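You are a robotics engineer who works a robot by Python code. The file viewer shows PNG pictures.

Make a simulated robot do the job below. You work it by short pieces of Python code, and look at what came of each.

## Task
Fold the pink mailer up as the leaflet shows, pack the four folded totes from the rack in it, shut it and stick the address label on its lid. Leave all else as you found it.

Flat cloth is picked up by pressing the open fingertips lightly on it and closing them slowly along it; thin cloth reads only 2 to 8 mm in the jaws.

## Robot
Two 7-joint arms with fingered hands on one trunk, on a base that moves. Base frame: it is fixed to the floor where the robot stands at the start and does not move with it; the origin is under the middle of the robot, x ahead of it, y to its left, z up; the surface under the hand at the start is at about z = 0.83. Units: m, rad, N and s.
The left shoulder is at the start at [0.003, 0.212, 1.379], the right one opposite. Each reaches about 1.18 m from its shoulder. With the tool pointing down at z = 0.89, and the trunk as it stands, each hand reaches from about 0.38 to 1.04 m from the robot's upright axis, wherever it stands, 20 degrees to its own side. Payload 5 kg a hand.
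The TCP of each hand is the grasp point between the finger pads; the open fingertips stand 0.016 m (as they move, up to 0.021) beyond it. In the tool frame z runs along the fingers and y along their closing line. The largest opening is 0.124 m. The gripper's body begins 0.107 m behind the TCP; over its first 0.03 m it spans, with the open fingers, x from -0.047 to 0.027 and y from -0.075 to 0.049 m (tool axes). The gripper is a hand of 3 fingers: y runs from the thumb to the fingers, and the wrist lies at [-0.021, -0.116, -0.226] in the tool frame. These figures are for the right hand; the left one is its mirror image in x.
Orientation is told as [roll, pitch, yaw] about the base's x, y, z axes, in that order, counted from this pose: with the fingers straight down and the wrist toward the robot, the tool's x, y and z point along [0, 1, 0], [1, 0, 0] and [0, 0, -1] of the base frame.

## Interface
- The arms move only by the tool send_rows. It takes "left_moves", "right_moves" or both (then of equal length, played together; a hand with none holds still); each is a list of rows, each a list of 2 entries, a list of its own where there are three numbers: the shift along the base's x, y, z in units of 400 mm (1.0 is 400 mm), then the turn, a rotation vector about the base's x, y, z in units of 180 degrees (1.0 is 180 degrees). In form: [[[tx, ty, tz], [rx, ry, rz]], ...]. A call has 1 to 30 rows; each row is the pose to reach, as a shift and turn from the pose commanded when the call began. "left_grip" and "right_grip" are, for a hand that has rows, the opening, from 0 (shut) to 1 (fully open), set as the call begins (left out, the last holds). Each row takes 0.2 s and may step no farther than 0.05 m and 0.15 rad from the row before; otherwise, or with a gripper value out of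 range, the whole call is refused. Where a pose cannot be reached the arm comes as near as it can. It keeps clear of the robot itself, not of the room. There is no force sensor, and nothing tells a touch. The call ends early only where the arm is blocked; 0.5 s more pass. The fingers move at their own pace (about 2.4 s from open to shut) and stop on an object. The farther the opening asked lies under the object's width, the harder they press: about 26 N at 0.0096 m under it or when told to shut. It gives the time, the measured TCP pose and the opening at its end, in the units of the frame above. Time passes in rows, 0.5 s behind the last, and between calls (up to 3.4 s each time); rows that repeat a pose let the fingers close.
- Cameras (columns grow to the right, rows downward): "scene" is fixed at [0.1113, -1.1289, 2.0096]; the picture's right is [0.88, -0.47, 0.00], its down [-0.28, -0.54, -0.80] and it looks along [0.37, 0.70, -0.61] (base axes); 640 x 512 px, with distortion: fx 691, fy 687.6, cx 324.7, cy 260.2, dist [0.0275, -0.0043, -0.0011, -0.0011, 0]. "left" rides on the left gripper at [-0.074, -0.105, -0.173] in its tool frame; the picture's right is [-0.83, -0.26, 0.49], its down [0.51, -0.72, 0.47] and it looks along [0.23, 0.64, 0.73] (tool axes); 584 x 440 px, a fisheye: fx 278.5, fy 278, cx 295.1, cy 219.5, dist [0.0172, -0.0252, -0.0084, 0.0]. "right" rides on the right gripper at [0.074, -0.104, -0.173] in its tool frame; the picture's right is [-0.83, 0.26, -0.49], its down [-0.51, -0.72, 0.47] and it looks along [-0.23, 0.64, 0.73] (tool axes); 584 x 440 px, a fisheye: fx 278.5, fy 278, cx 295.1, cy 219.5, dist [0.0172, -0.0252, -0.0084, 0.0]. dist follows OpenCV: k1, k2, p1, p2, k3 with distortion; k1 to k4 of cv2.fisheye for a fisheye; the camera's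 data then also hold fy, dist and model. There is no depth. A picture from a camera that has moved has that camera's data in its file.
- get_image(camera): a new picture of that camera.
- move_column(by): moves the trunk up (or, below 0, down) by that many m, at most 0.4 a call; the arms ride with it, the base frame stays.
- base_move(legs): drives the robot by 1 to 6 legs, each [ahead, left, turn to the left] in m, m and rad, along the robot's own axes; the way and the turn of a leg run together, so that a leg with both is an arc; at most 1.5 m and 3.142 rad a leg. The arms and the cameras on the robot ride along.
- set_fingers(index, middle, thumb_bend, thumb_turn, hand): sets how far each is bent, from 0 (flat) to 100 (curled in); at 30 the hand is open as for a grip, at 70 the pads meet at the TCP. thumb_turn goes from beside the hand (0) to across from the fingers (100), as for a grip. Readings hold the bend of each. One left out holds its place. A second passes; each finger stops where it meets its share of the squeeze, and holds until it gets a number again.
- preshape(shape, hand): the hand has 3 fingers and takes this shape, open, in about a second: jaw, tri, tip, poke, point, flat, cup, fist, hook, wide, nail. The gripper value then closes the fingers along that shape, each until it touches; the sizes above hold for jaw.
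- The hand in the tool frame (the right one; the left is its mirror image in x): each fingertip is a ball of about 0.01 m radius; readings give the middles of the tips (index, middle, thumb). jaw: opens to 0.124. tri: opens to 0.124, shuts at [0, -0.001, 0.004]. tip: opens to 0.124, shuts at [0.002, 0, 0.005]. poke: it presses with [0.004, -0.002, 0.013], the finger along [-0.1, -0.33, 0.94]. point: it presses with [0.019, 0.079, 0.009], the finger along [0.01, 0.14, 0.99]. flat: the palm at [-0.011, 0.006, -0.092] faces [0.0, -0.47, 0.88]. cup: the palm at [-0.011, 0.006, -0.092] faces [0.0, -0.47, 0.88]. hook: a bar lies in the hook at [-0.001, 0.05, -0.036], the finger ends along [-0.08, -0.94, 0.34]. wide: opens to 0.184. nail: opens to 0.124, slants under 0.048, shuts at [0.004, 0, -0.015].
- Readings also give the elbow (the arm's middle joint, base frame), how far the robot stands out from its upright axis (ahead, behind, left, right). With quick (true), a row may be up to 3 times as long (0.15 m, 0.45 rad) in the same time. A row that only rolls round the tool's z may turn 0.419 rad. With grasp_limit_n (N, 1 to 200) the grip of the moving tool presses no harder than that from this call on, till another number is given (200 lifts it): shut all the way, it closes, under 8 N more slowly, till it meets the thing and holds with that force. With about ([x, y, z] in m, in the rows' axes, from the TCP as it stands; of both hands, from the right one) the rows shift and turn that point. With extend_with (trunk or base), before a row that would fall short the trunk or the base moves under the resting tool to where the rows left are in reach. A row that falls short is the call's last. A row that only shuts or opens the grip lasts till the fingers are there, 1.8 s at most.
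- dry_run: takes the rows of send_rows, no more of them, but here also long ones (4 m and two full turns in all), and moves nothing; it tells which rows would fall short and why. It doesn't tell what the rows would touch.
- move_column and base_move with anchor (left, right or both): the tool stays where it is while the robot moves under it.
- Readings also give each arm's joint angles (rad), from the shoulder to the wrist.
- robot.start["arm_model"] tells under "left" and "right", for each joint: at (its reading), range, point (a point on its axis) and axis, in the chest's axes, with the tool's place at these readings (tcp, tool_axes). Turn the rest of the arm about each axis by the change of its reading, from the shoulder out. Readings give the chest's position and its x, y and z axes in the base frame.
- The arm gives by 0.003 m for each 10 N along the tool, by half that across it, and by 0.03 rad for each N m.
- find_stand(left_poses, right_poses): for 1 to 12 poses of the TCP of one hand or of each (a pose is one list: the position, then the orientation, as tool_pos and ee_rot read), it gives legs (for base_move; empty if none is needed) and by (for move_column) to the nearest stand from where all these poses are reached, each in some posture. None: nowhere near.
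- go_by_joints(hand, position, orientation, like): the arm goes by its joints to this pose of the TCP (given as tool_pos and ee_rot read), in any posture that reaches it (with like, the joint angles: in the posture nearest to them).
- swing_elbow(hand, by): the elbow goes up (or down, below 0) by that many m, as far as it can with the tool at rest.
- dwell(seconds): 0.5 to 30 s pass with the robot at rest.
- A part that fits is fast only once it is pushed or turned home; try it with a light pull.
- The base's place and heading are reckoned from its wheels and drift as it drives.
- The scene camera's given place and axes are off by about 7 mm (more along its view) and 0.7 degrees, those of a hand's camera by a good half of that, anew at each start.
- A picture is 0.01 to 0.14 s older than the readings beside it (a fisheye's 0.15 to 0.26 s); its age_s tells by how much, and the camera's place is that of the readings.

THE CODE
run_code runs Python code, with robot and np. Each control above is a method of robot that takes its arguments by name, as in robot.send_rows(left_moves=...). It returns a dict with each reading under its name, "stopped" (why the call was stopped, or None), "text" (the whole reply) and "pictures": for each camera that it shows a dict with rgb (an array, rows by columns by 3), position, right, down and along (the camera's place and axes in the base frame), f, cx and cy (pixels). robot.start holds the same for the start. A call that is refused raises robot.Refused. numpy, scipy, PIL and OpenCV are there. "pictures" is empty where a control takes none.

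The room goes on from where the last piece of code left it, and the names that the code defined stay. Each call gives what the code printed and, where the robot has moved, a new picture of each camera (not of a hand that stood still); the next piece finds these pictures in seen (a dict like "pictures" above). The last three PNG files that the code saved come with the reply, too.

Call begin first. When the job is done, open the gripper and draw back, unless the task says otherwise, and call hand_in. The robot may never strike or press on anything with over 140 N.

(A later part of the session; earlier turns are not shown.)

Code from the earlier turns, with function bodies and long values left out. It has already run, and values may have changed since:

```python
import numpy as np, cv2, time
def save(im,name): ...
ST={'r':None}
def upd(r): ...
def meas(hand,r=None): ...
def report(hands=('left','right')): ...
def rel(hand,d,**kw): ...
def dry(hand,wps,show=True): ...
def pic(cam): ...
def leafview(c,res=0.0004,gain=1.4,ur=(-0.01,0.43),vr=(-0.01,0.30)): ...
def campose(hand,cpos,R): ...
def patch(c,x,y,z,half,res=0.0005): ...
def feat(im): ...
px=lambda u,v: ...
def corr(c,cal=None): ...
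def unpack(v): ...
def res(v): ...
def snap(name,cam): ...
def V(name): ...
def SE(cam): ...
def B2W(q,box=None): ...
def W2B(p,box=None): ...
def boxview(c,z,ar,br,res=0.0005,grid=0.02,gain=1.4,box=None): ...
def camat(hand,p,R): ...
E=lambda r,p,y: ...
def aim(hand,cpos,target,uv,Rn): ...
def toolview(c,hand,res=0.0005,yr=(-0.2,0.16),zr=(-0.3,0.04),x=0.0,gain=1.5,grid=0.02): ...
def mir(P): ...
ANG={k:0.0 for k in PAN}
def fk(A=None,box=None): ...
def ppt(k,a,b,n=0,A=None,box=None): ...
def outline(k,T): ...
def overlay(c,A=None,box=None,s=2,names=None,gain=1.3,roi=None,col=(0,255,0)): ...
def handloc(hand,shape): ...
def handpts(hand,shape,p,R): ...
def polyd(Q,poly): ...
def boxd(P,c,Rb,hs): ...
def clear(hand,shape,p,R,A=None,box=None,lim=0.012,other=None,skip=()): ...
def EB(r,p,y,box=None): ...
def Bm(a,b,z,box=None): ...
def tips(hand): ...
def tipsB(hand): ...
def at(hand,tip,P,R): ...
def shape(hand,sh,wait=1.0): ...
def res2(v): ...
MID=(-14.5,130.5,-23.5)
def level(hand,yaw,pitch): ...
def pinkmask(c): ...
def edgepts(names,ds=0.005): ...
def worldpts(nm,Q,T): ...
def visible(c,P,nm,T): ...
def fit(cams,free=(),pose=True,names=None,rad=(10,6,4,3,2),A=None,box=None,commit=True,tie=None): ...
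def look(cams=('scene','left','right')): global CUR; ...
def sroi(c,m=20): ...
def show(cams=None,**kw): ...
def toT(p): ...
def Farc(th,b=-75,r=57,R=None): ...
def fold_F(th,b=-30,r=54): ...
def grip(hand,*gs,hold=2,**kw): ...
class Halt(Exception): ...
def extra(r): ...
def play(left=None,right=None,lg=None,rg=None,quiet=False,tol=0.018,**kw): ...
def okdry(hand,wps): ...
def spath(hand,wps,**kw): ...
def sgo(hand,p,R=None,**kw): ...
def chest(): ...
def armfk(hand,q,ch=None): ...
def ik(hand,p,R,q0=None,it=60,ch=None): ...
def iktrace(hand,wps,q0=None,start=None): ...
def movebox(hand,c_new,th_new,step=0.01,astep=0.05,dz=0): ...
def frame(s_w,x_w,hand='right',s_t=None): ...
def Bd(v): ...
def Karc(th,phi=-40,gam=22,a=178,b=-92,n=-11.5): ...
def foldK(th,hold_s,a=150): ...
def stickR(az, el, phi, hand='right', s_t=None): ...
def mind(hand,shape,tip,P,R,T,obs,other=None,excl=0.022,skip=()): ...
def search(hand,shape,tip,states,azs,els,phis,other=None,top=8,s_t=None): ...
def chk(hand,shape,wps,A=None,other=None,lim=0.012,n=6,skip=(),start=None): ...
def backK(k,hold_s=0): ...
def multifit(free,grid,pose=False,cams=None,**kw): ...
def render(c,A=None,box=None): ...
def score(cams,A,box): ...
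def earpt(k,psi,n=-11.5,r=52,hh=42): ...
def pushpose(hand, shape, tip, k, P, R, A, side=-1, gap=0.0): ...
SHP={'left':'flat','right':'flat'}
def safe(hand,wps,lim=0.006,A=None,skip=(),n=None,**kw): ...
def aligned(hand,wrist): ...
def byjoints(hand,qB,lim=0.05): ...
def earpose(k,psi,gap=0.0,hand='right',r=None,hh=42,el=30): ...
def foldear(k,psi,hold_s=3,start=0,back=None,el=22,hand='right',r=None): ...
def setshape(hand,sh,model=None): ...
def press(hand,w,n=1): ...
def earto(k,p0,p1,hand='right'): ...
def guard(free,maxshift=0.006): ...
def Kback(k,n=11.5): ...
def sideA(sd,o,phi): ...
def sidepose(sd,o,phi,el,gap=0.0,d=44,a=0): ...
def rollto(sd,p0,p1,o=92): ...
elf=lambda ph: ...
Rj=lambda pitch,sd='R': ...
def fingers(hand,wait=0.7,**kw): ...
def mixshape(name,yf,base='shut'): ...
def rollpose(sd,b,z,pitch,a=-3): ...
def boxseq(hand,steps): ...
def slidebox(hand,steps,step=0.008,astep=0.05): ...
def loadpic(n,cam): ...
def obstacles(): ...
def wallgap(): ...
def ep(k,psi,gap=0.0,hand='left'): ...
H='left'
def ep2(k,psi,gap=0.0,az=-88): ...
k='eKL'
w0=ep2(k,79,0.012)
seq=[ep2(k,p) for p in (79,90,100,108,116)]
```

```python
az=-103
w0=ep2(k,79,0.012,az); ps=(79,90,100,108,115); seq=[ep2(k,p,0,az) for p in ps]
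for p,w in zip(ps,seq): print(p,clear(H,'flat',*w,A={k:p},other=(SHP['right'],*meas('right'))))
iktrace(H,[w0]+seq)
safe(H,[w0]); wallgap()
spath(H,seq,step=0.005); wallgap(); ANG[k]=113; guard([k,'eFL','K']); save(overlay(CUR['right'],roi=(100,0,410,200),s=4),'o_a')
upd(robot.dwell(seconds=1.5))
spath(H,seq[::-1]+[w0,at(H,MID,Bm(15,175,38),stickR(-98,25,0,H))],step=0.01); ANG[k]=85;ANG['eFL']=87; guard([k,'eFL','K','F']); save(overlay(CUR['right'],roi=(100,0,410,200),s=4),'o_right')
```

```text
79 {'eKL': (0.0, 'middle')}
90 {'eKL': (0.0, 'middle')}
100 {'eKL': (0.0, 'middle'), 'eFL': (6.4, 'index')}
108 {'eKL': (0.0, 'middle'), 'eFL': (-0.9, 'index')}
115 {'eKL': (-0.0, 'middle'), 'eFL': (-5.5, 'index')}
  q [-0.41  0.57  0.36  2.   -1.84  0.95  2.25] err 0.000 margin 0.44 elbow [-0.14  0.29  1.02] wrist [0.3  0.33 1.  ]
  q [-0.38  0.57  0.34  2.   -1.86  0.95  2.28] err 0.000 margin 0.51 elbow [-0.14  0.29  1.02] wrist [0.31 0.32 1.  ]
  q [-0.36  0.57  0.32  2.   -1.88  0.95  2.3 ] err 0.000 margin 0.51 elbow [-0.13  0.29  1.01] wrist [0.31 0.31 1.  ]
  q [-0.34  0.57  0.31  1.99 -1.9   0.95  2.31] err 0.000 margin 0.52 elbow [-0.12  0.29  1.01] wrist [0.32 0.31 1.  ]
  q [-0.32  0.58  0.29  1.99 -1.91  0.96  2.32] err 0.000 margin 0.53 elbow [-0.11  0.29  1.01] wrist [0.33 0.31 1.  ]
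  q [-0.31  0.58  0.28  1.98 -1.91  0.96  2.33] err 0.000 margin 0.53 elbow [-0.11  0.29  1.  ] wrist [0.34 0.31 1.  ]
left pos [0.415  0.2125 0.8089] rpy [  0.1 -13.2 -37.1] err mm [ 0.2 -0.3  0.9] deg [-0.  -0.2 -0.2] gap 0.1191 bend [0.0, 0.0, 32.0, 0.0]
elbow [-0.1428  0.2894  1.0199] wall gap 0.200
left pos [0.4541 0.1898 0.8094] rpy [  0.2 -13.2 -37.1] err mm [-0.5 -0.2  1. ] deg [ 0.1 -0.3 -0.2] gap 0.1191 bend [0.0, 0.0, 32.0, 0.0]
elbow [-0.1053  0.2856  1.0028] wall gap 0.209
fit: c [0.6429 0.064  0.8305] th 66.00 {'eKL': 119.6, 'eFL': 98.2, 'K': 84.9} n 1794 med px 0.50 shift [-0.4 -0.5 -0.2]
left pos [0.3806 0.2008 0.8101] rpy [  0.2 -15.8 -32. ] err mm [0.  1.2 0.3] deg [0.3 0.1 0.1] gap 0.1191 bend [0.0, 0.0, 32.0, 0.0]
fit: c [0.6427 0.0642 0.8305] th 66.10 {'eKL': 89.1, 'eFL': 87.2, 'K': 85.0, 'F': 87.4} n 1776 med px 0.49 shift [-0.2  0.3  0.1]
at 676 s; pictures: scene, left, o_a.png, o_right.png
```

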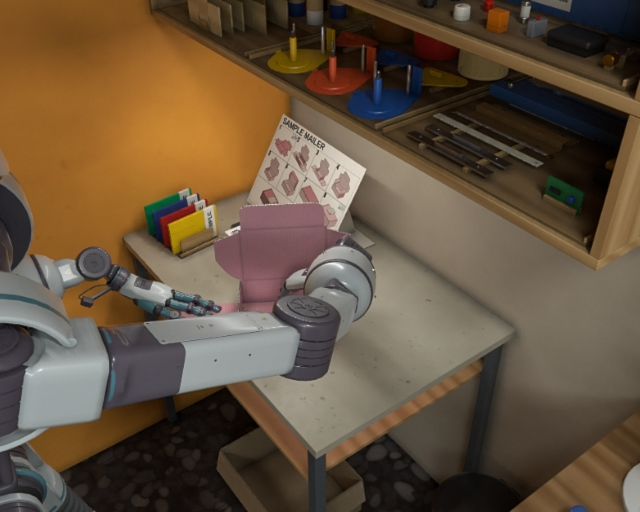

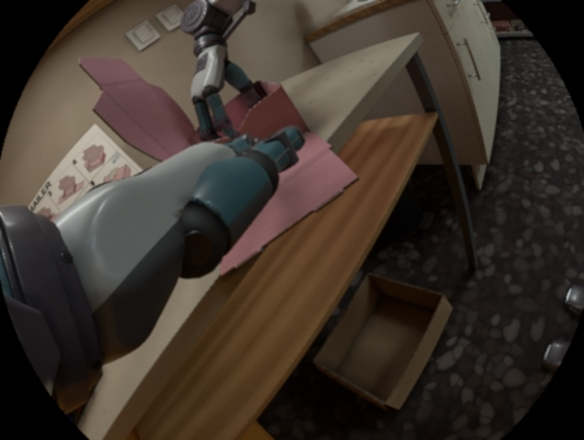

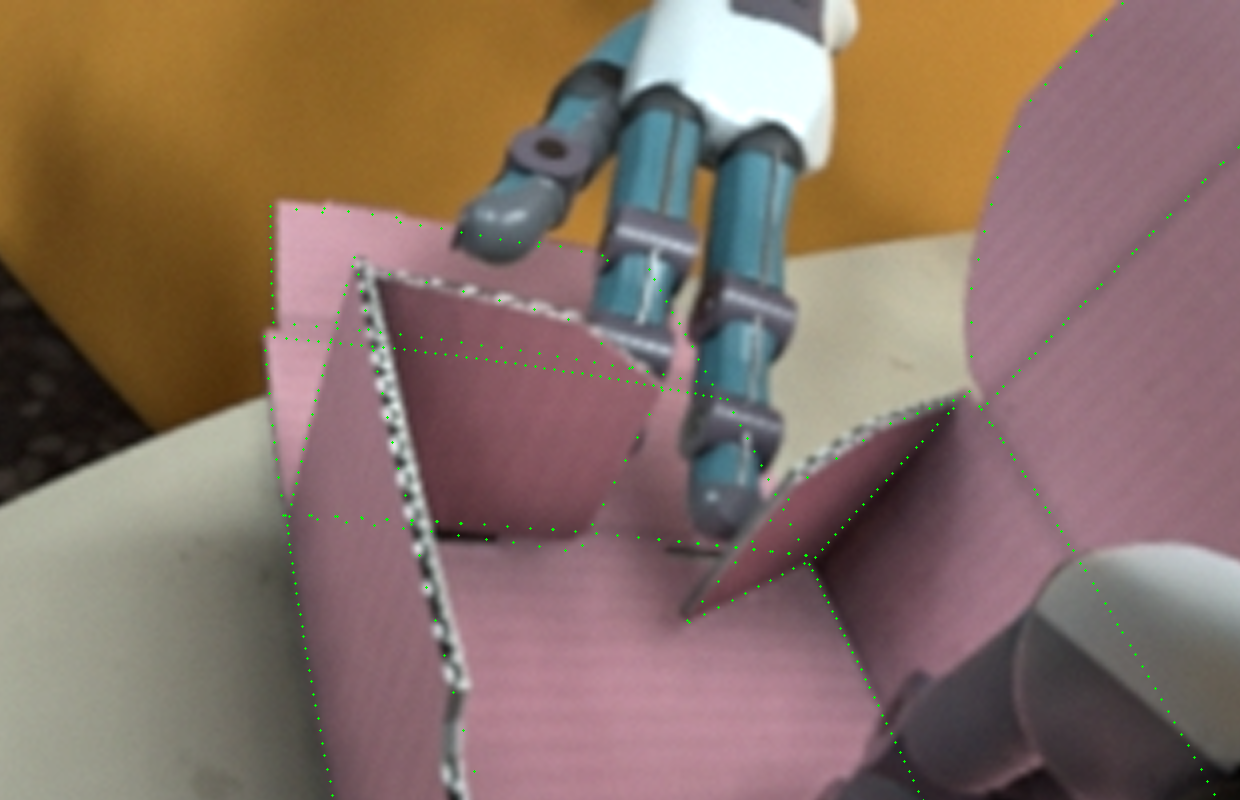

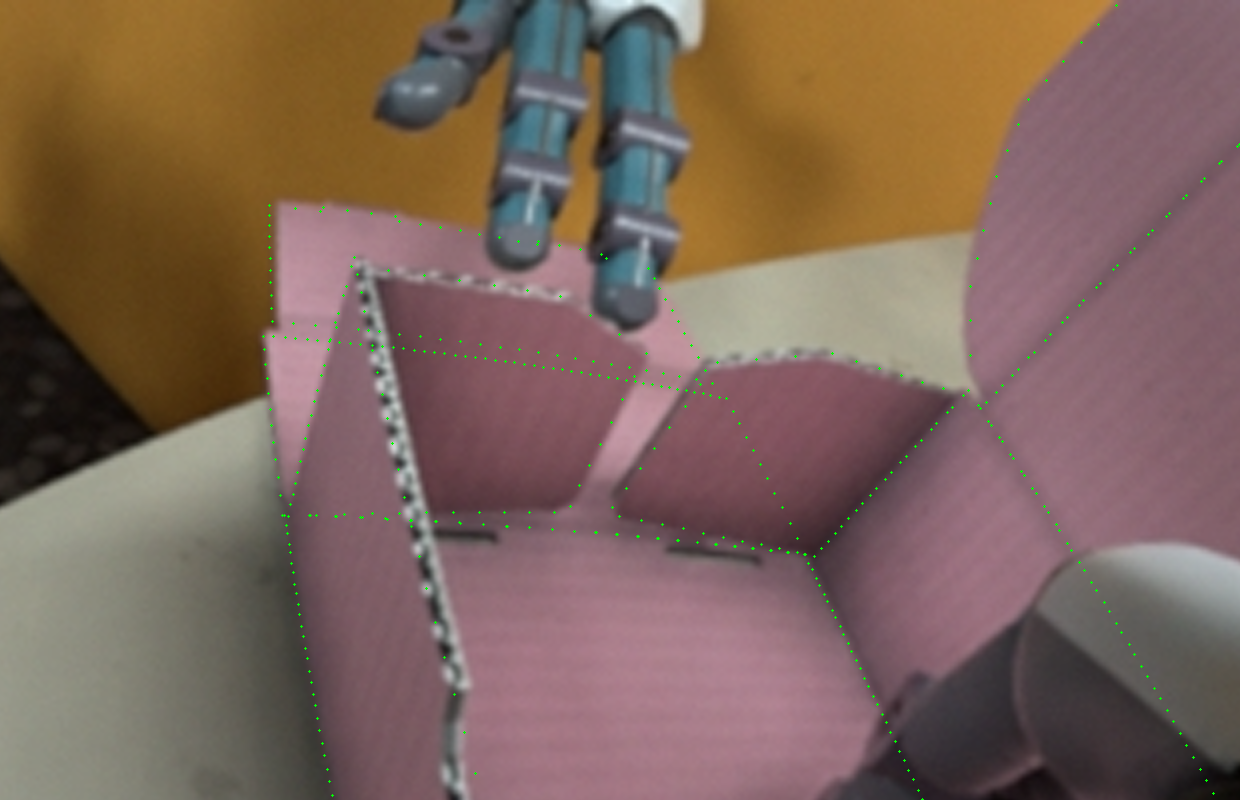

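```python
sd='L'
wp=[at(H,MID,Bm(10,305,60),stickR(-88,5,0,H)),at(H,MID,Bm(10,300,-28),stickR(-88,0,0,H)),sidepose(sd,-5,0,0)]
st1=[(o,max(0,o)*0.2,float(np.interp(o,[-5,92],[0,12]))) for o in np.linspace(-5,92,21)]
s1=[sidepose(sd,*s) for s in st1]
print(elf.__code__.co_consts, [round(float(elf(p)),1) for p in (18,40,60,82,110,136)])
s2=[sidepose(sd,92,p,elf(p)) for p in (40,60,82,110,136)]
oth=(SHP['right'],*meas('right'))
for s,w in list(zip(st1,s1))[::4]: print(np.round(s,0),clear(H,'flat',*w,A=sideA(sd,s[0],s[1]),other=oth), toT(w[0]+w[1]@(np.array(MID)*[-1,1,1]/1000)))
for p,w in zip((40,60,82,110,136),s2): print(p,clear(H,'flat',*w,A=sideA(sd,92,p),other=oth))
iktrace(H,wp+s1[::4]+s2); okdry(H,wp+s1[::4]+s2); chk(H,'flat',wp,other=oth)
```

```text
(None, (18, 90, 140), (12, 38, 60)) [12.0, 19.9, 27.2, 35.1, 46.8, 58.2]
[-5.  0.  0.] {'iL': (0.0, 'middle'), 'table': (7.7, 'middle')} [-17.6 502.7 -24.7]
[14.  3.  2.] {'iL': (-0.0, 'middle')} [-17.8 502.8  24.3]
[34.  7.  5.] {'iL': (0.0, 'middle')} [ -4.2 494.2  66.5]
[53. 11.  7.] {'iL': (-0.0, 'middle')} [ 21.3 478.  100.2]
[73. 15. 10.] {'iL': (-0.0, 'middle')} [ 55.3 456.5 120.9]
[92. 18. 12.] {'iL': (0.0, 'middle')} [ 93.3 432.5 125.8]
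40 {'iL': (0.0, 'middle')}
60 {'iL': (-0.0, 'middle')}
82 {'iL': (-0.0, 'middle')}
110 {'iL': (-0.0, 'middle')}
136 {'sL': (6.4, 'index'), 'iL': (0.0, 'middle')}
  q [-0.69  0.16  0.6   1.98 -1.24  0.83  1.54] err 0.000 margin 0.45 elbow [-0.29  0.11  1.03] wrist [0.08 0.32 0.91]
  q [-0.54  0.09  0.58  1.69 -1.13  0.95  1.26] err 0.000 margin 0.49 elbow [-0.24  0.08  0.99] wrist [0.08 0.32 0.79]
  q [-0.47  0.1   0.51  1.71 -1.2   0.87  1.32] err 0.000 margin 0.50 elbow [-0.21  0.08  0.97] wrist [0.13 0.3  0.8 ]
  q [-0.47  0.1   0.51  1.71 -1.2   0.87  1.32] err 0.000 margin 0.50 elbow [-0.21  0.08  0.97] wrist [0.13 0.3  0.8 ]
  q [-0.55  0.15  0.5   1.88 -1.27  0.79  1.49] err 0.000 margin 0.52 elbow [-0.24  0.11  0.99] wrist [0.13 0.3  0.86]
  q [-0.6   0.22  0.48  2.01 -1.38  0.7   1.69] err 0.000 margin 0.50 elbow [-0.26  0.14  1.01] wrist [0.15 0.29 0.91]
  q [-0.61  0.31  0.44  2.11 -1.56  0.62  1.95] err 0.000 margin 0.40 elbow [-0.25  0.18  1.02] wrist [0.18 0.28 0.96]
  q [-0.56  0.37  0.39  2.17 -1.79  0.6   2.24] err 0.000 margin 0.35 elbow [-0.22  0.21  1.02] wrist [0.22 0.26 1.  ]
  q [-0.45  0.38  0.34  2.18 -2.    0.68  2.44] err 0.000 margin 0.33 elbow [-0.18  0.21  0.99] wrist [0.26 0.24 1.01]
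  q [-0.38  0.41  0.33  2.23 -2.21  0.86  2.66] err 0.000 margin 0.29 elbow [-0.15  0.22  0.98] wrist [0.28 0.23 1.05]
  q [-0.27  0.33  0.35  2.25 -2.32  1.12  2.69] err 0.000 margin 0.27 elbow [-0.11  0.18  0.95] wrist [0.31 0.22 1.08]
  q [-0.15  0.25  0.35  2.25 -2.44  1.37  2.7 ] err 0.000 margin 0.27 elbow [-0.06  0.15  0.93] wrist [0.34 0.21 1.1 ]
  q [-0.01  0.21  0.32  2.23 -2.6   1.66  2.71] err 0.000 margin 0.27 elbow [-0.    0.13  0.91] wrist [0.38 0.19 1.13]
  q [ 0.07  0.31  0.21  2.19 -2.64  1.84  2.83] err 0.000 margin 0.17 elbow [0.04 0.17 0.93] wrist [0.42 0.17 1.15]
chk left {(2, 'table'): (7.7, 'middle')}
at 676 s; pictures: scene
```

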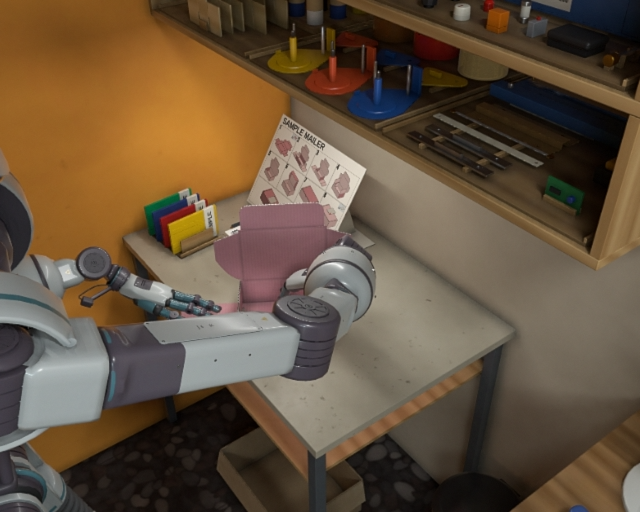

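```python
dd=lambda o: float(np.interp(o,[-5,92],[50,44]))
s1=[sidepose(sd,*s,d=dd(s[0])) for s in st1]
safe(H,wp[:1]); wallgap()
safe(H,wp[1:2]); wallgap()
spath(H,[sidepose(sd,-8,0,0,d=50)],step=0.012); wallgap()
guard(['oL','F','K']); show(['left','right'])
```

```text
left pos [0.2785 0.2176 0.7961] rpy [  0.  -36.2 -22. ] err mm [ 1.  -0.   1.4] deg [-0.1 -0.1 -0.1] gap 0.1191 bend [0.0, 0.0, 32.0, 0.0]
elbow [-0.299   0.1294  1.0451] wall gap 0.335
left pos [0.2913 0.2116 0.6988] rpy [  0.1 -41.  -22.1] err mm [ 1.2 -0.8 -0.3] deg [ 0.1  0.  -0.1] gap 0.1191 bend [0.0, 0.0, 32.0, 0.0]
elbow [-0.2588  0.1386  1.0137] wall gap 0.332
left pos [0.3401 0.1887 0.6949] rpy [ -0.1 -41.  -22. ] err mm [-0.6 -1.2  0.1] deg [-0.   0.1 -0.2] gap 0.1191 bend [0.0, 0.0, 32.0, 0.0]
elbow [-0.2333  0.1436  0.9935] wall gap 0.331
fit: c [0.6425 0.0645 0.8305] th 66.23 {'oL': 1.8, 'F': 87.2, 'K': 85.2} n 1591 med px 0.50 shift [-0.2  0.3  0.1]
at 680 s; pictures: scene, left, o_left.png, o_right.png
```

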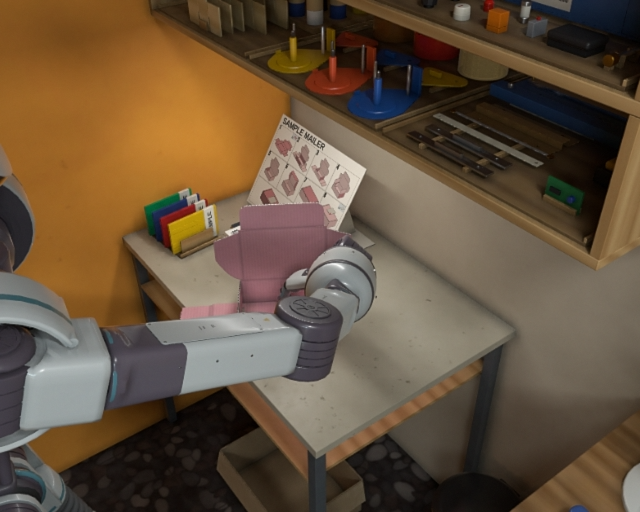

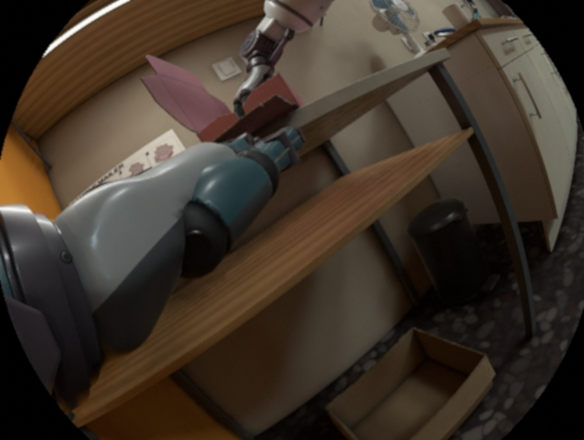

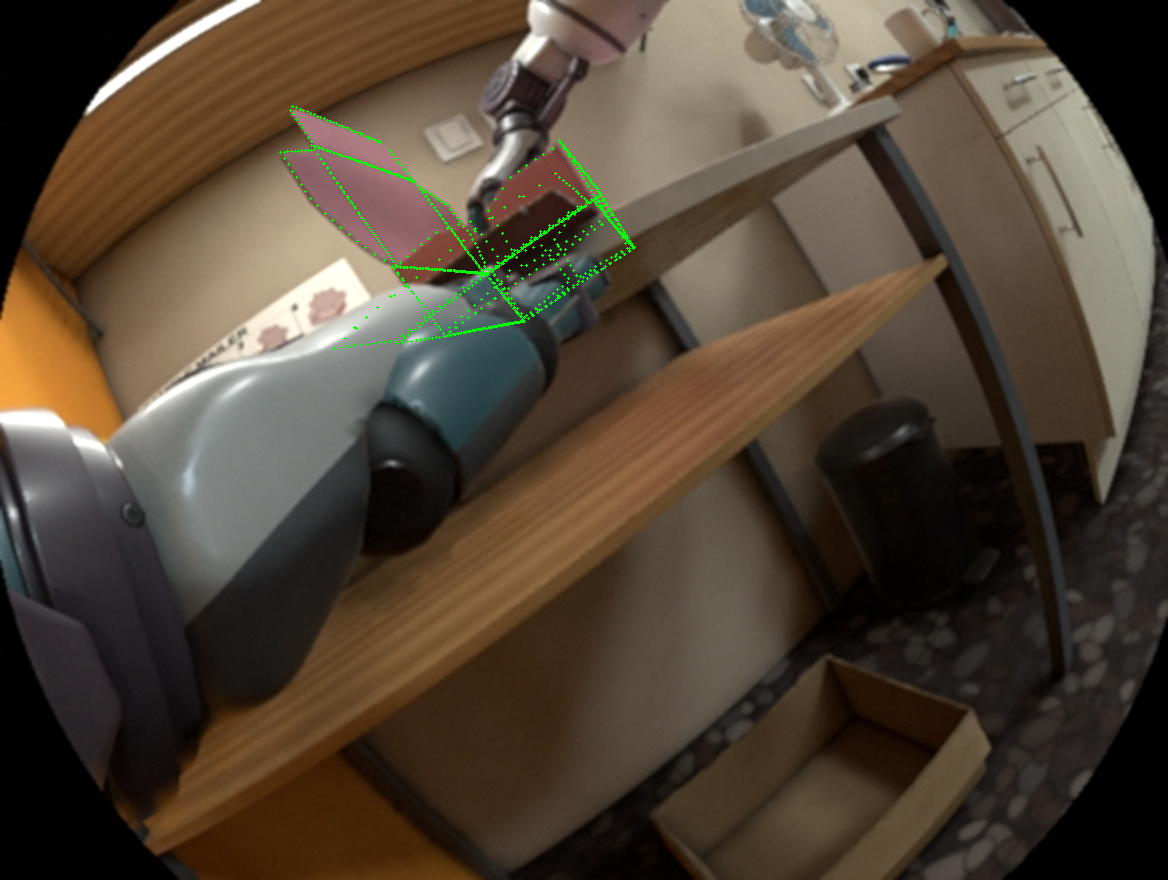

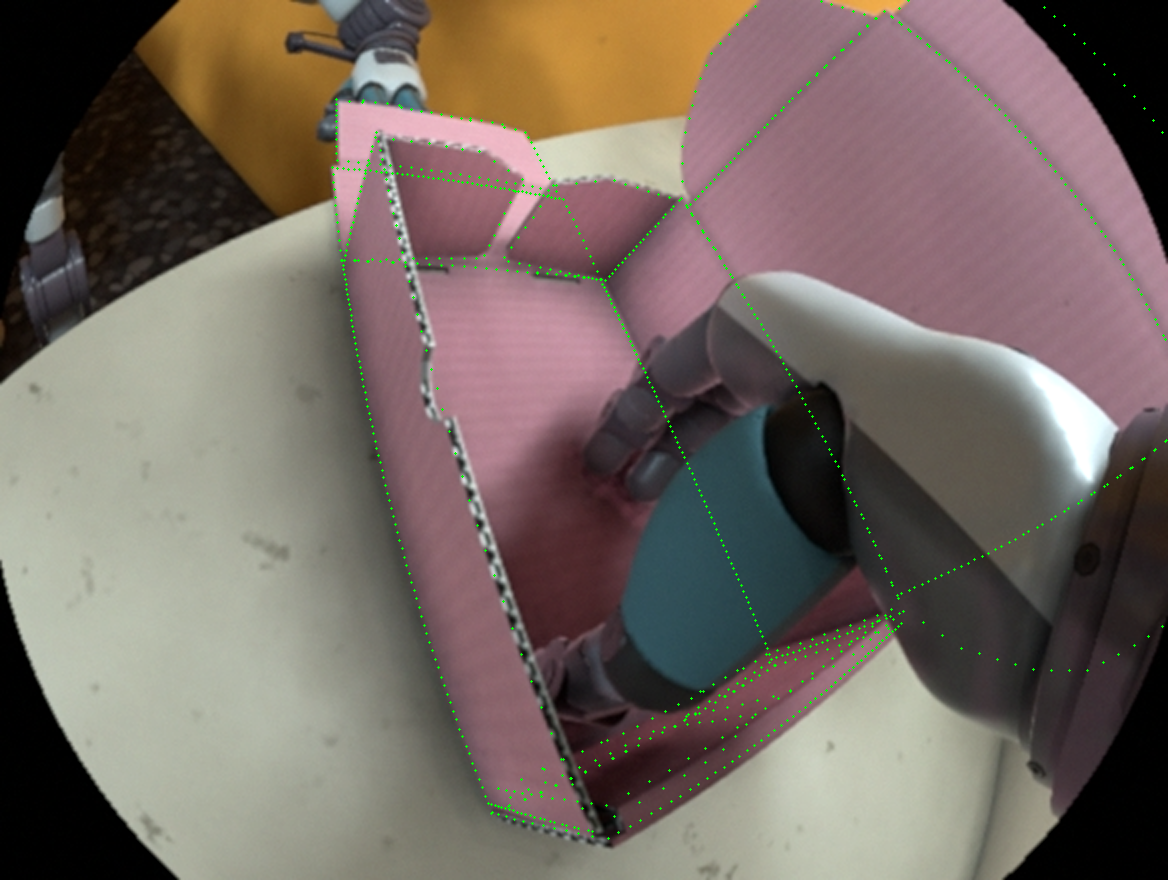

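```python
spath(H,s1[:11],step=0.012); ANG.update(sideA(sd,st1[10][0],st1[10][1])); print(st1[10]); wallgap()
guard(['oL','sL','iL','F','K']); show(['left','right']); report()
```

```text
left pos [0.359  0.1792 0.8228] rpy [  0.1 -34.6 -21.9] err mm [-1.4 -1.6 -0.6] deg [0.3 0.4 0. ] gap 0.1191 bend [0.0, 0.0, 32.0, 0.0]
(np.float64(43.5), np.float64(8.700000000000001), 6.0)
elbow [-0.2572  0.2753  1.0883] wall gap 0.197
fit: c [0.6429 0.0648 0.8305] th 66.25 {'oL': 46.7, 'sL': -1.0, 'iL': 6.0, 'F': 87.2, 'K': 84.9} n 1631 med px 0.50 shift [0.5 0.3 0. ]
left pos [0.359  0.1792 0.8228] rpy [  0.1 -34.6 -21.9] err mm [-1.4 -1.6 -0.6] deg [0.3 0.4 0. ] gap 0.1191 bend [0.0, 0.0, 32.0, 0.0]
right pos [0.6778 0.0394 0.8483] rpy [ -0.2  -0.3 114.8] err mm [-0.3  0.2  8.3] deg [ 0.1 -0.2 -0.2] gap 0.0758 bend [45.0, 46.0, 46.0, 100.0]
at 684 s; pictures: scene, left, o_left.png, o_right.png
```

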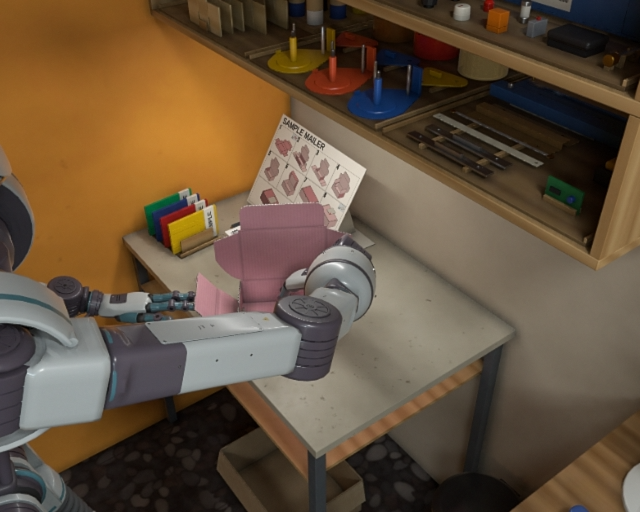

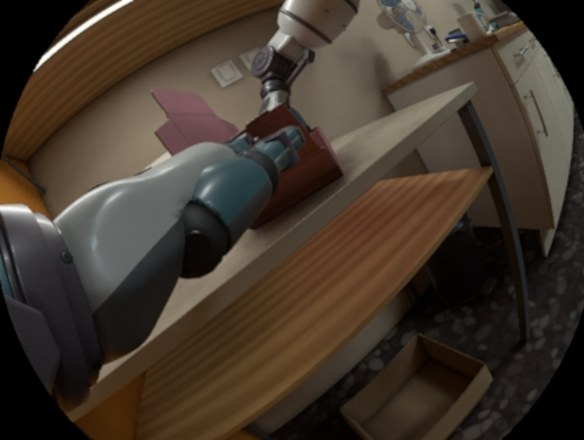

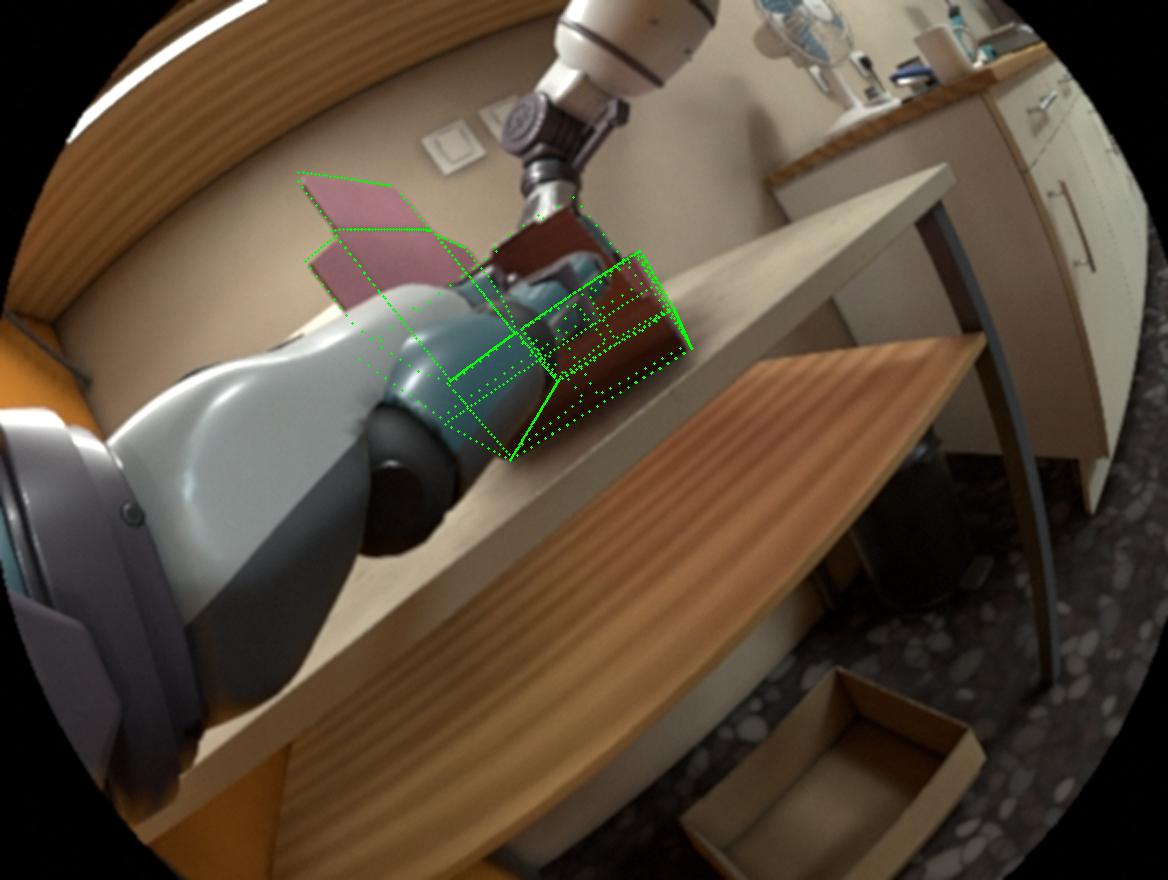

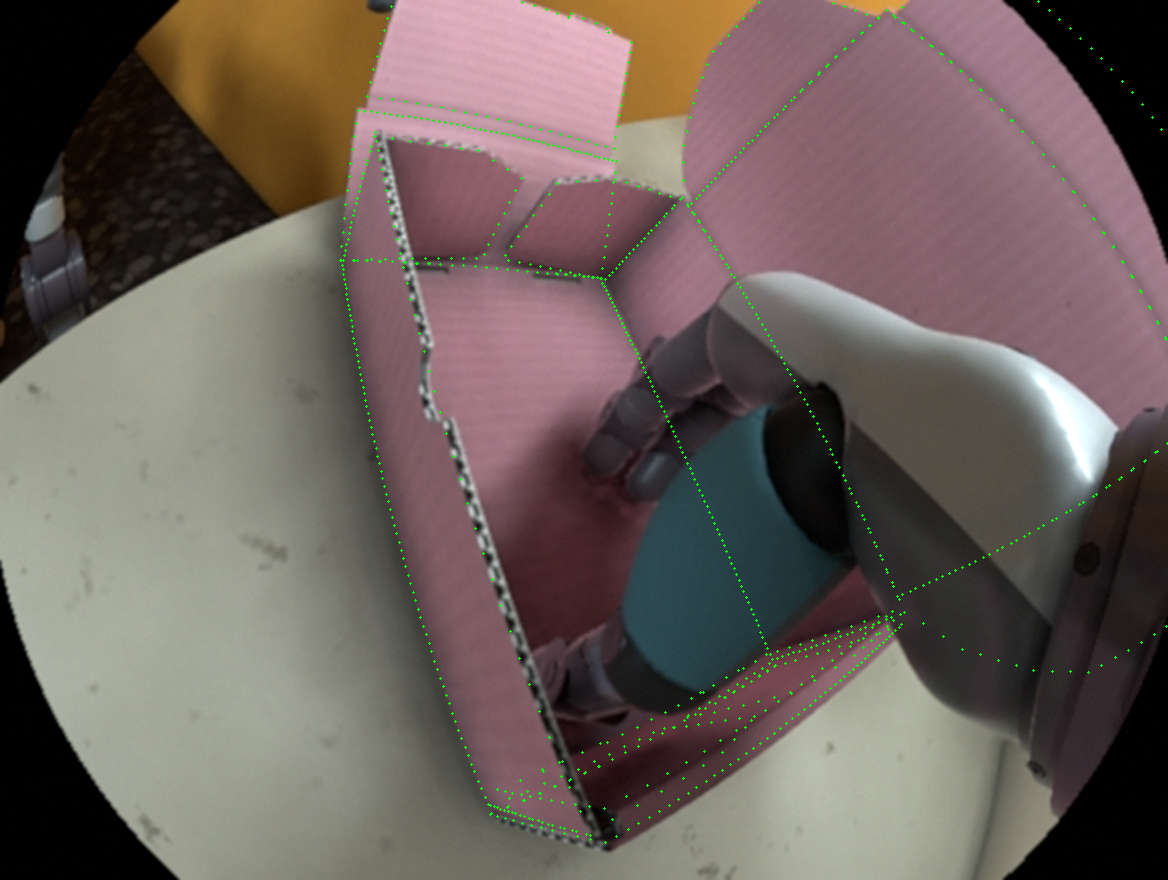

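```python
for p in (60,82,110,136,160): print(p,clear('right','j6',*meas('right'),A=sideA(sd,92,p),lim=0.03,skip=('base','table','F','K','lid','eKR','eFR','oR','sR','iR','wR')))
spath(H,s1[11:],step=0.012); ANG.update(sideA(sd,92,18.4)); wallgap()
guard(['oL','sL','iL','F','K']); save(overlay(CUR['right'],roi=(100,0,410,200),s=4),'o_a')
rollto(sd,18.4,82); wallgap()
guard(['oL','sL','iL','F','K']); show(['left','right']); report(); print(ST['r']['left_joint angles'])
```

```text
60 {}
82 {'iL': (25.1, 'index')}
110 {'iL': (22.2, 'index')}
136 {}
160 {}
left pos [0.4463 0.1413 0.8729] rpy [  0.2 -29.2 -22.2] err mm [-0.2 -1.   0.6] deg [ 0.1 -0.1 -0.3] gap 0.1191 bend [0.0, 0.0, 32.0, 0.0]
elbow [-0.0344  0.4779  1.2488] wall gap 0.029
fit: c [0.6441 0.0657 0.8305] th 66.41 {'oL': 88.1, 'sL': 61.0, 'iL': -43.7, 'F': 87.0, 'K': 85.2} n 1537 med px 0.51 shift [1.2 0.9 0.2]
left pos [0.4625 0.1342 0.8896] rpy [  0.   -6.4 -21.4] err mm [ 0.3 -1.2  1.2] deg [-0.2 -0.4  0.2] gap 0.1191 bend [0.0, 0.0, 32.0, 0.0]
elbow [0.0543 0.4863 1.2871] wall gap 0.034
fit: c [0.644  0.0654 0.8305] th 66.42 {'oL': 89.5, 'sL': 43.1, 'iL': 37.3, 'F': 87.6, 'K': 84.9} n 1501 med px 0.50 shift [-0.1 -0.3  0. ]
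left pos [0.4625 0.1342 0.8896] rpy [  0.   -6.4 -21.4] err mm [ 0.3 -1.2  1.2] deg [-0.2 -0.4  0.2] gap 0.1191 bend [0.0, 0.0, 32.0, 0.0]
right pos [0.6783 0.0384 0.848 ] rpy [ -0.2  -0.6 114.9] err mm [ 0.2 -0.8  8. ] deg [ 0.4 -0.1 -0.1] gap 0.0746 bend [45.0, 45.0, 48.0, 99.0]
[0.138, 1.428, -0.689, 2.25, 0.375, -0.567, 0.913]
at 689 s; pictures: scene, left, o_a.png, o_left.png, o_right.png
```

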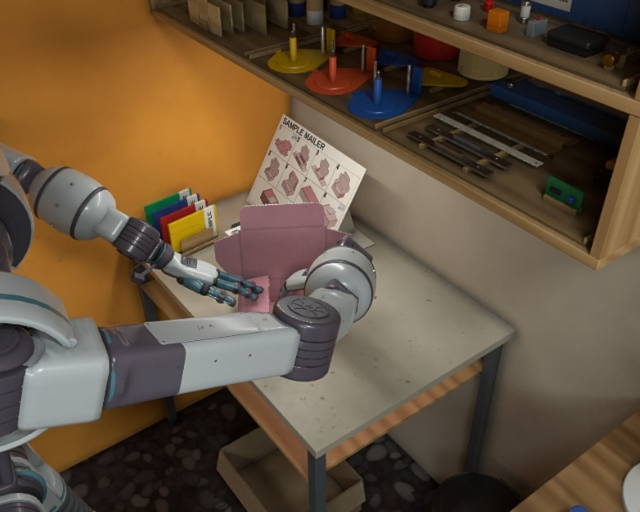

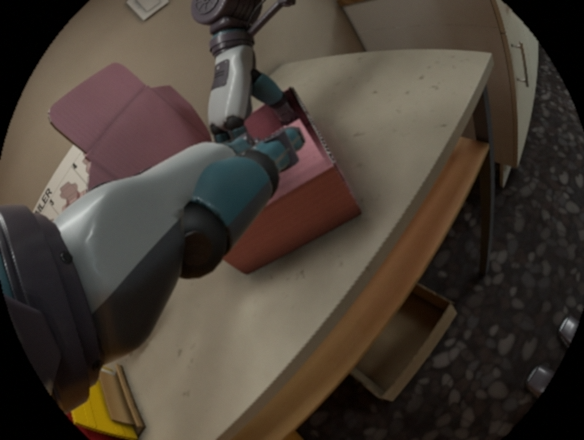

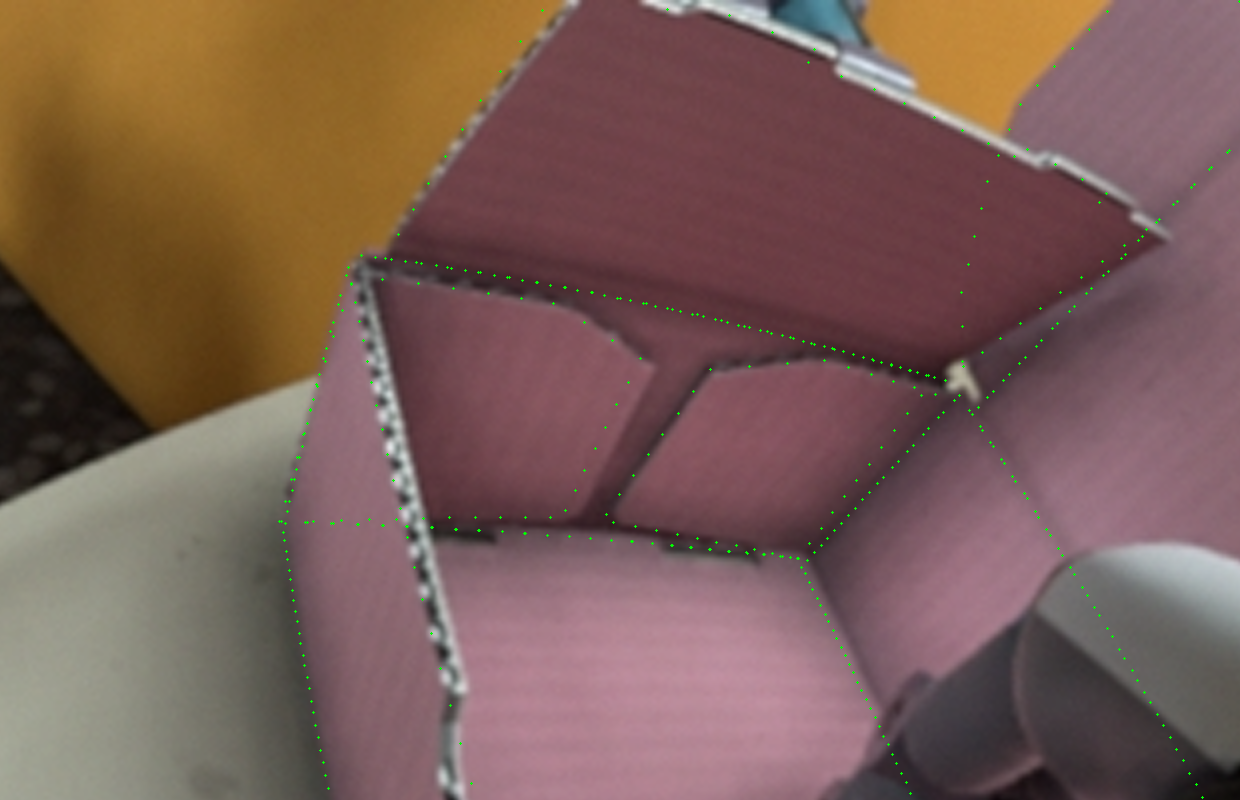

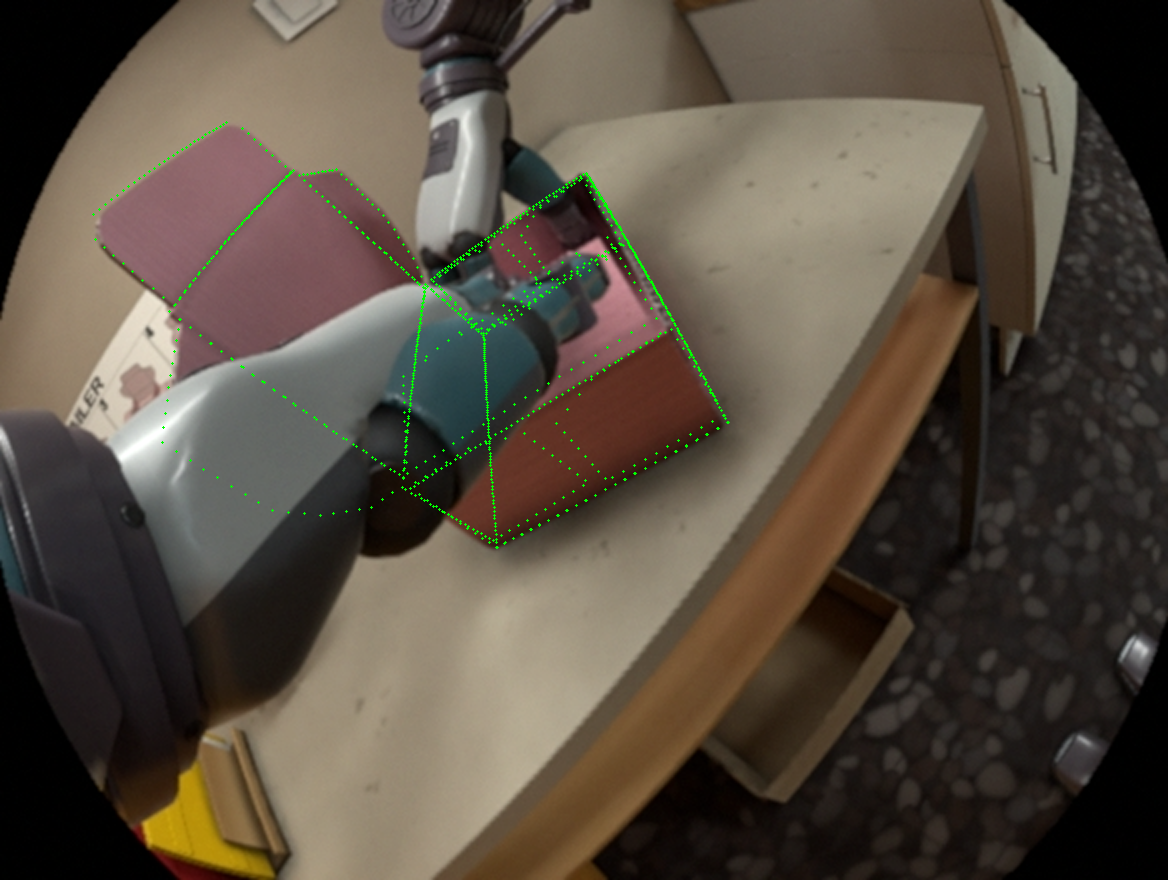

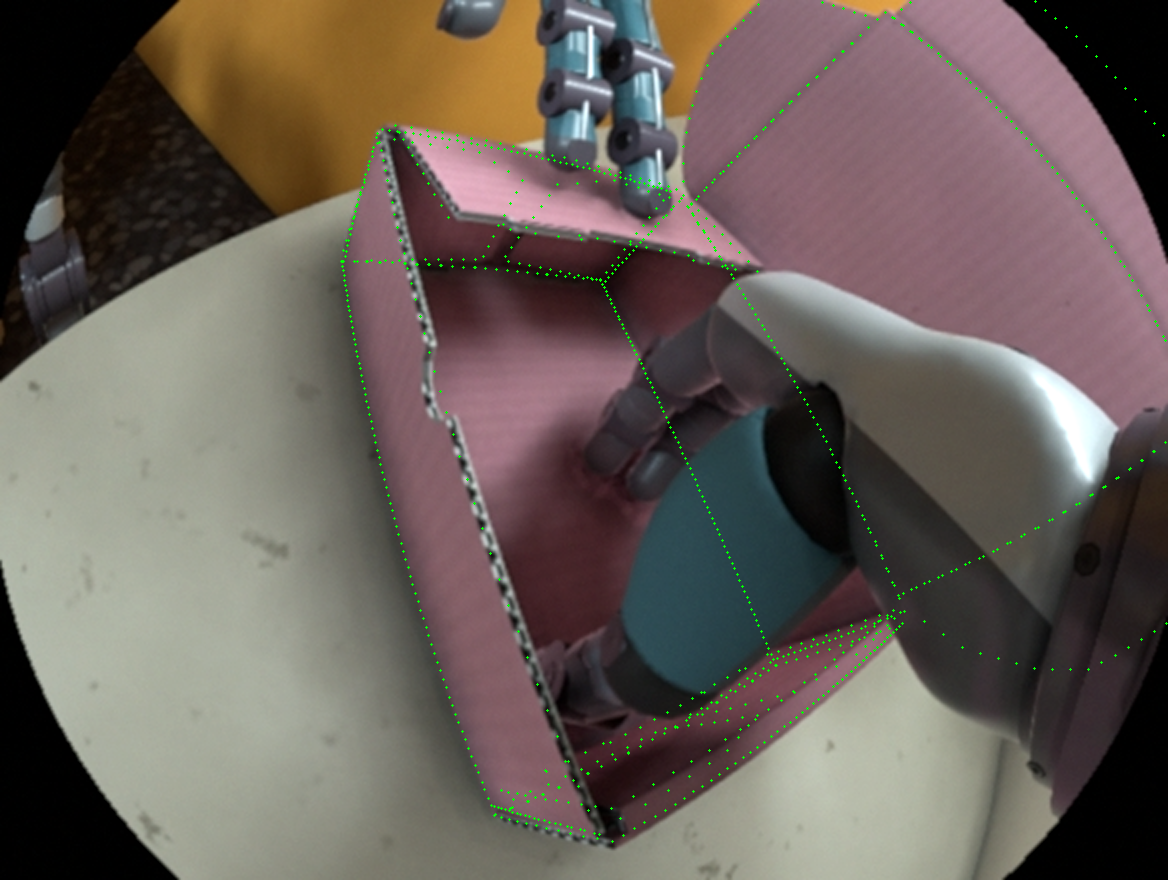

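```python
rollto(sd,82,110); wallgap(); guard(['oL','sL','iL']); 
rollto(sd,110,136); wallgap(); guard(['oL','sL','iL','F','K']); save(overlay(CUR['right'],roi=(100,0,410,200),s=4),'o_a'); report(); print(ST['r']['left_joint angles'])
```

```text
left pos [0.46   0.1345 0.8932] rpy [  0.1   5.3 -21.5] err mm [-1.  -0.8  1.4] deg [-0.1 -0.5  0. ] gap 0.1191 bend [0.0, 0.0, 32.0, 0.0]
elbow [0.0759 0.4805 1.2638] wall gap 0.043
fit: c [0.6434 0.0643 0.8305] th 66.46 {'oL': 92.0, 'sL': 47.6, 'iL': 53.0} n 1404 med px 0.51 shift [-0.6 -1.1  0. ]
left pos [0.4566 0.1341 0.899 ] rpy [  0.   16.4 -21.8] err mm [ 1.5 -2.3  1.4] deg [-0.3 -0.7 -0.3] gap 0.1191 bend [0.0, 0.0, 32.0, 0.0]
elbow [0.1017 0.4678 1.2323] wall gap 0.059
fit: c [0.6439 0.0641 0.8305] th 66.25 {'oL': 87.7, 'sL': 100.1, 'iL': 38.7, 'F': 87.8, 'K': 85.7} n 1409 med px 0.51 shift [ 0.5 -0.2 -0.2]
left pos [0.4566 0.1341 0.899 ] rpy [  0.   16.4 -21.8] err mm [ 1.5 -2.3  1.4] deg [-0.3 -0.7 -0.3] gap 0.1191 bend [0.0, 0.0, 32.0, 0.0]
right pos [0.6779 0.0389 0.8484] rpy [ -0.2  -0.3 114.7] err mm [-0.2 -0.3  8.4] deg [ 0.1 -0.1 -0.3] gap 0.0763 bend [45.0, 45.0, 45.0, 99.0]
[0.438, 1.274, -0.754, 2.192, 0.927, -1.094, 0.494]
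at 692 s; pictures: scene, left, o_a.png
```

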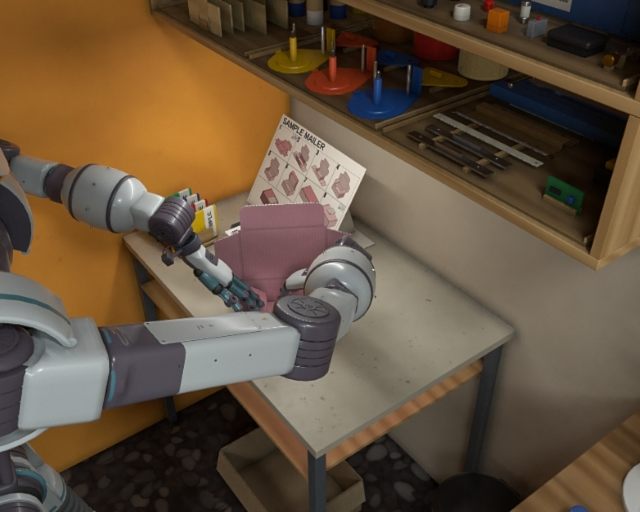

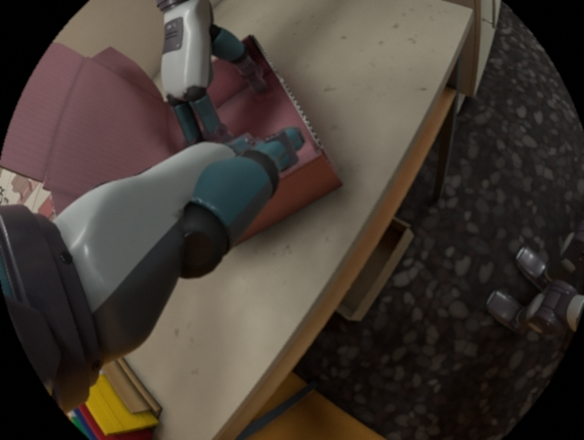

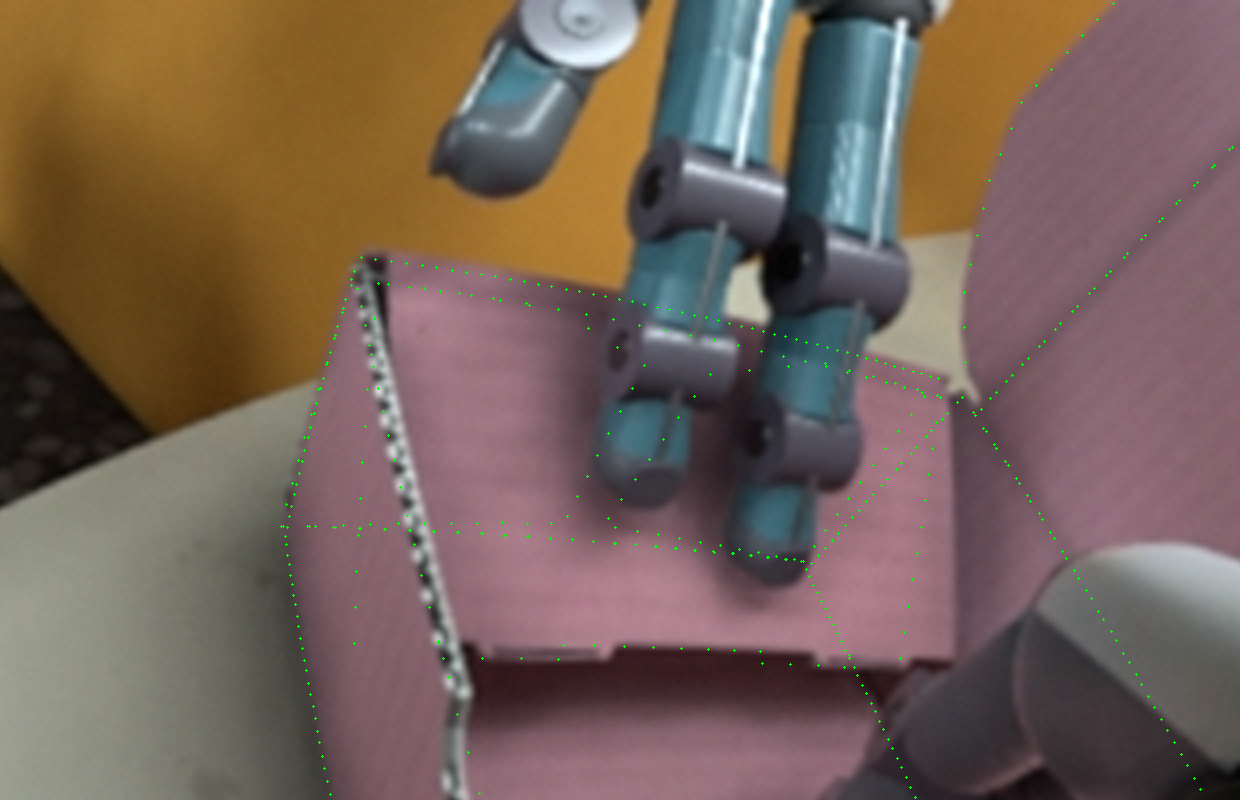

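```python
ANG.update(sideA(sd,92,136))
upd(robot.dwell(seconds=8))
rollto(sd,136,80); wallgap()
rel(H,[0,0,0.05]); wallgap()
ANG.update(sideA(sd,70,95)); guard(['oL','sL','iL','F','K']); show(['left','right'])
```

```text
left pos [0.4612 0.1333 0.8892] rpy [  0.2  -6.5 -21.8] err mm [-0.9 -1.1  0.9] deg [ 0.2  0.1 -0.1] gap 0.1191 bend [0.0, 1.0, 32.0, 0.0]
elbow [0.0554 0.4877 1.2887] wall gap 0.032
left pos [0.4609 0.1334 0.9384] rpy [  0.2  -6.3 -21.7] err mm [-1.2 -1.   0.1] deg [0.3 0.3 0.1] gap 0.1191 bend [0.0, 0.0, 32.0, 0.0]
elbow [0.0561 0.4917 1.3285] wall gap 0.029
fit: c [0.6433 0.0644 0.8305] th 66.38 {'oL': 68.5, 'sL': 59.6, 'iL': 34.1, 'F': 87.7, 'K': 84.5} n 1447 med px 0.50 shift [-0.7  0.3  0.1]
at 704 s; pictures: scene, left, o_left.png, o_right.png
```

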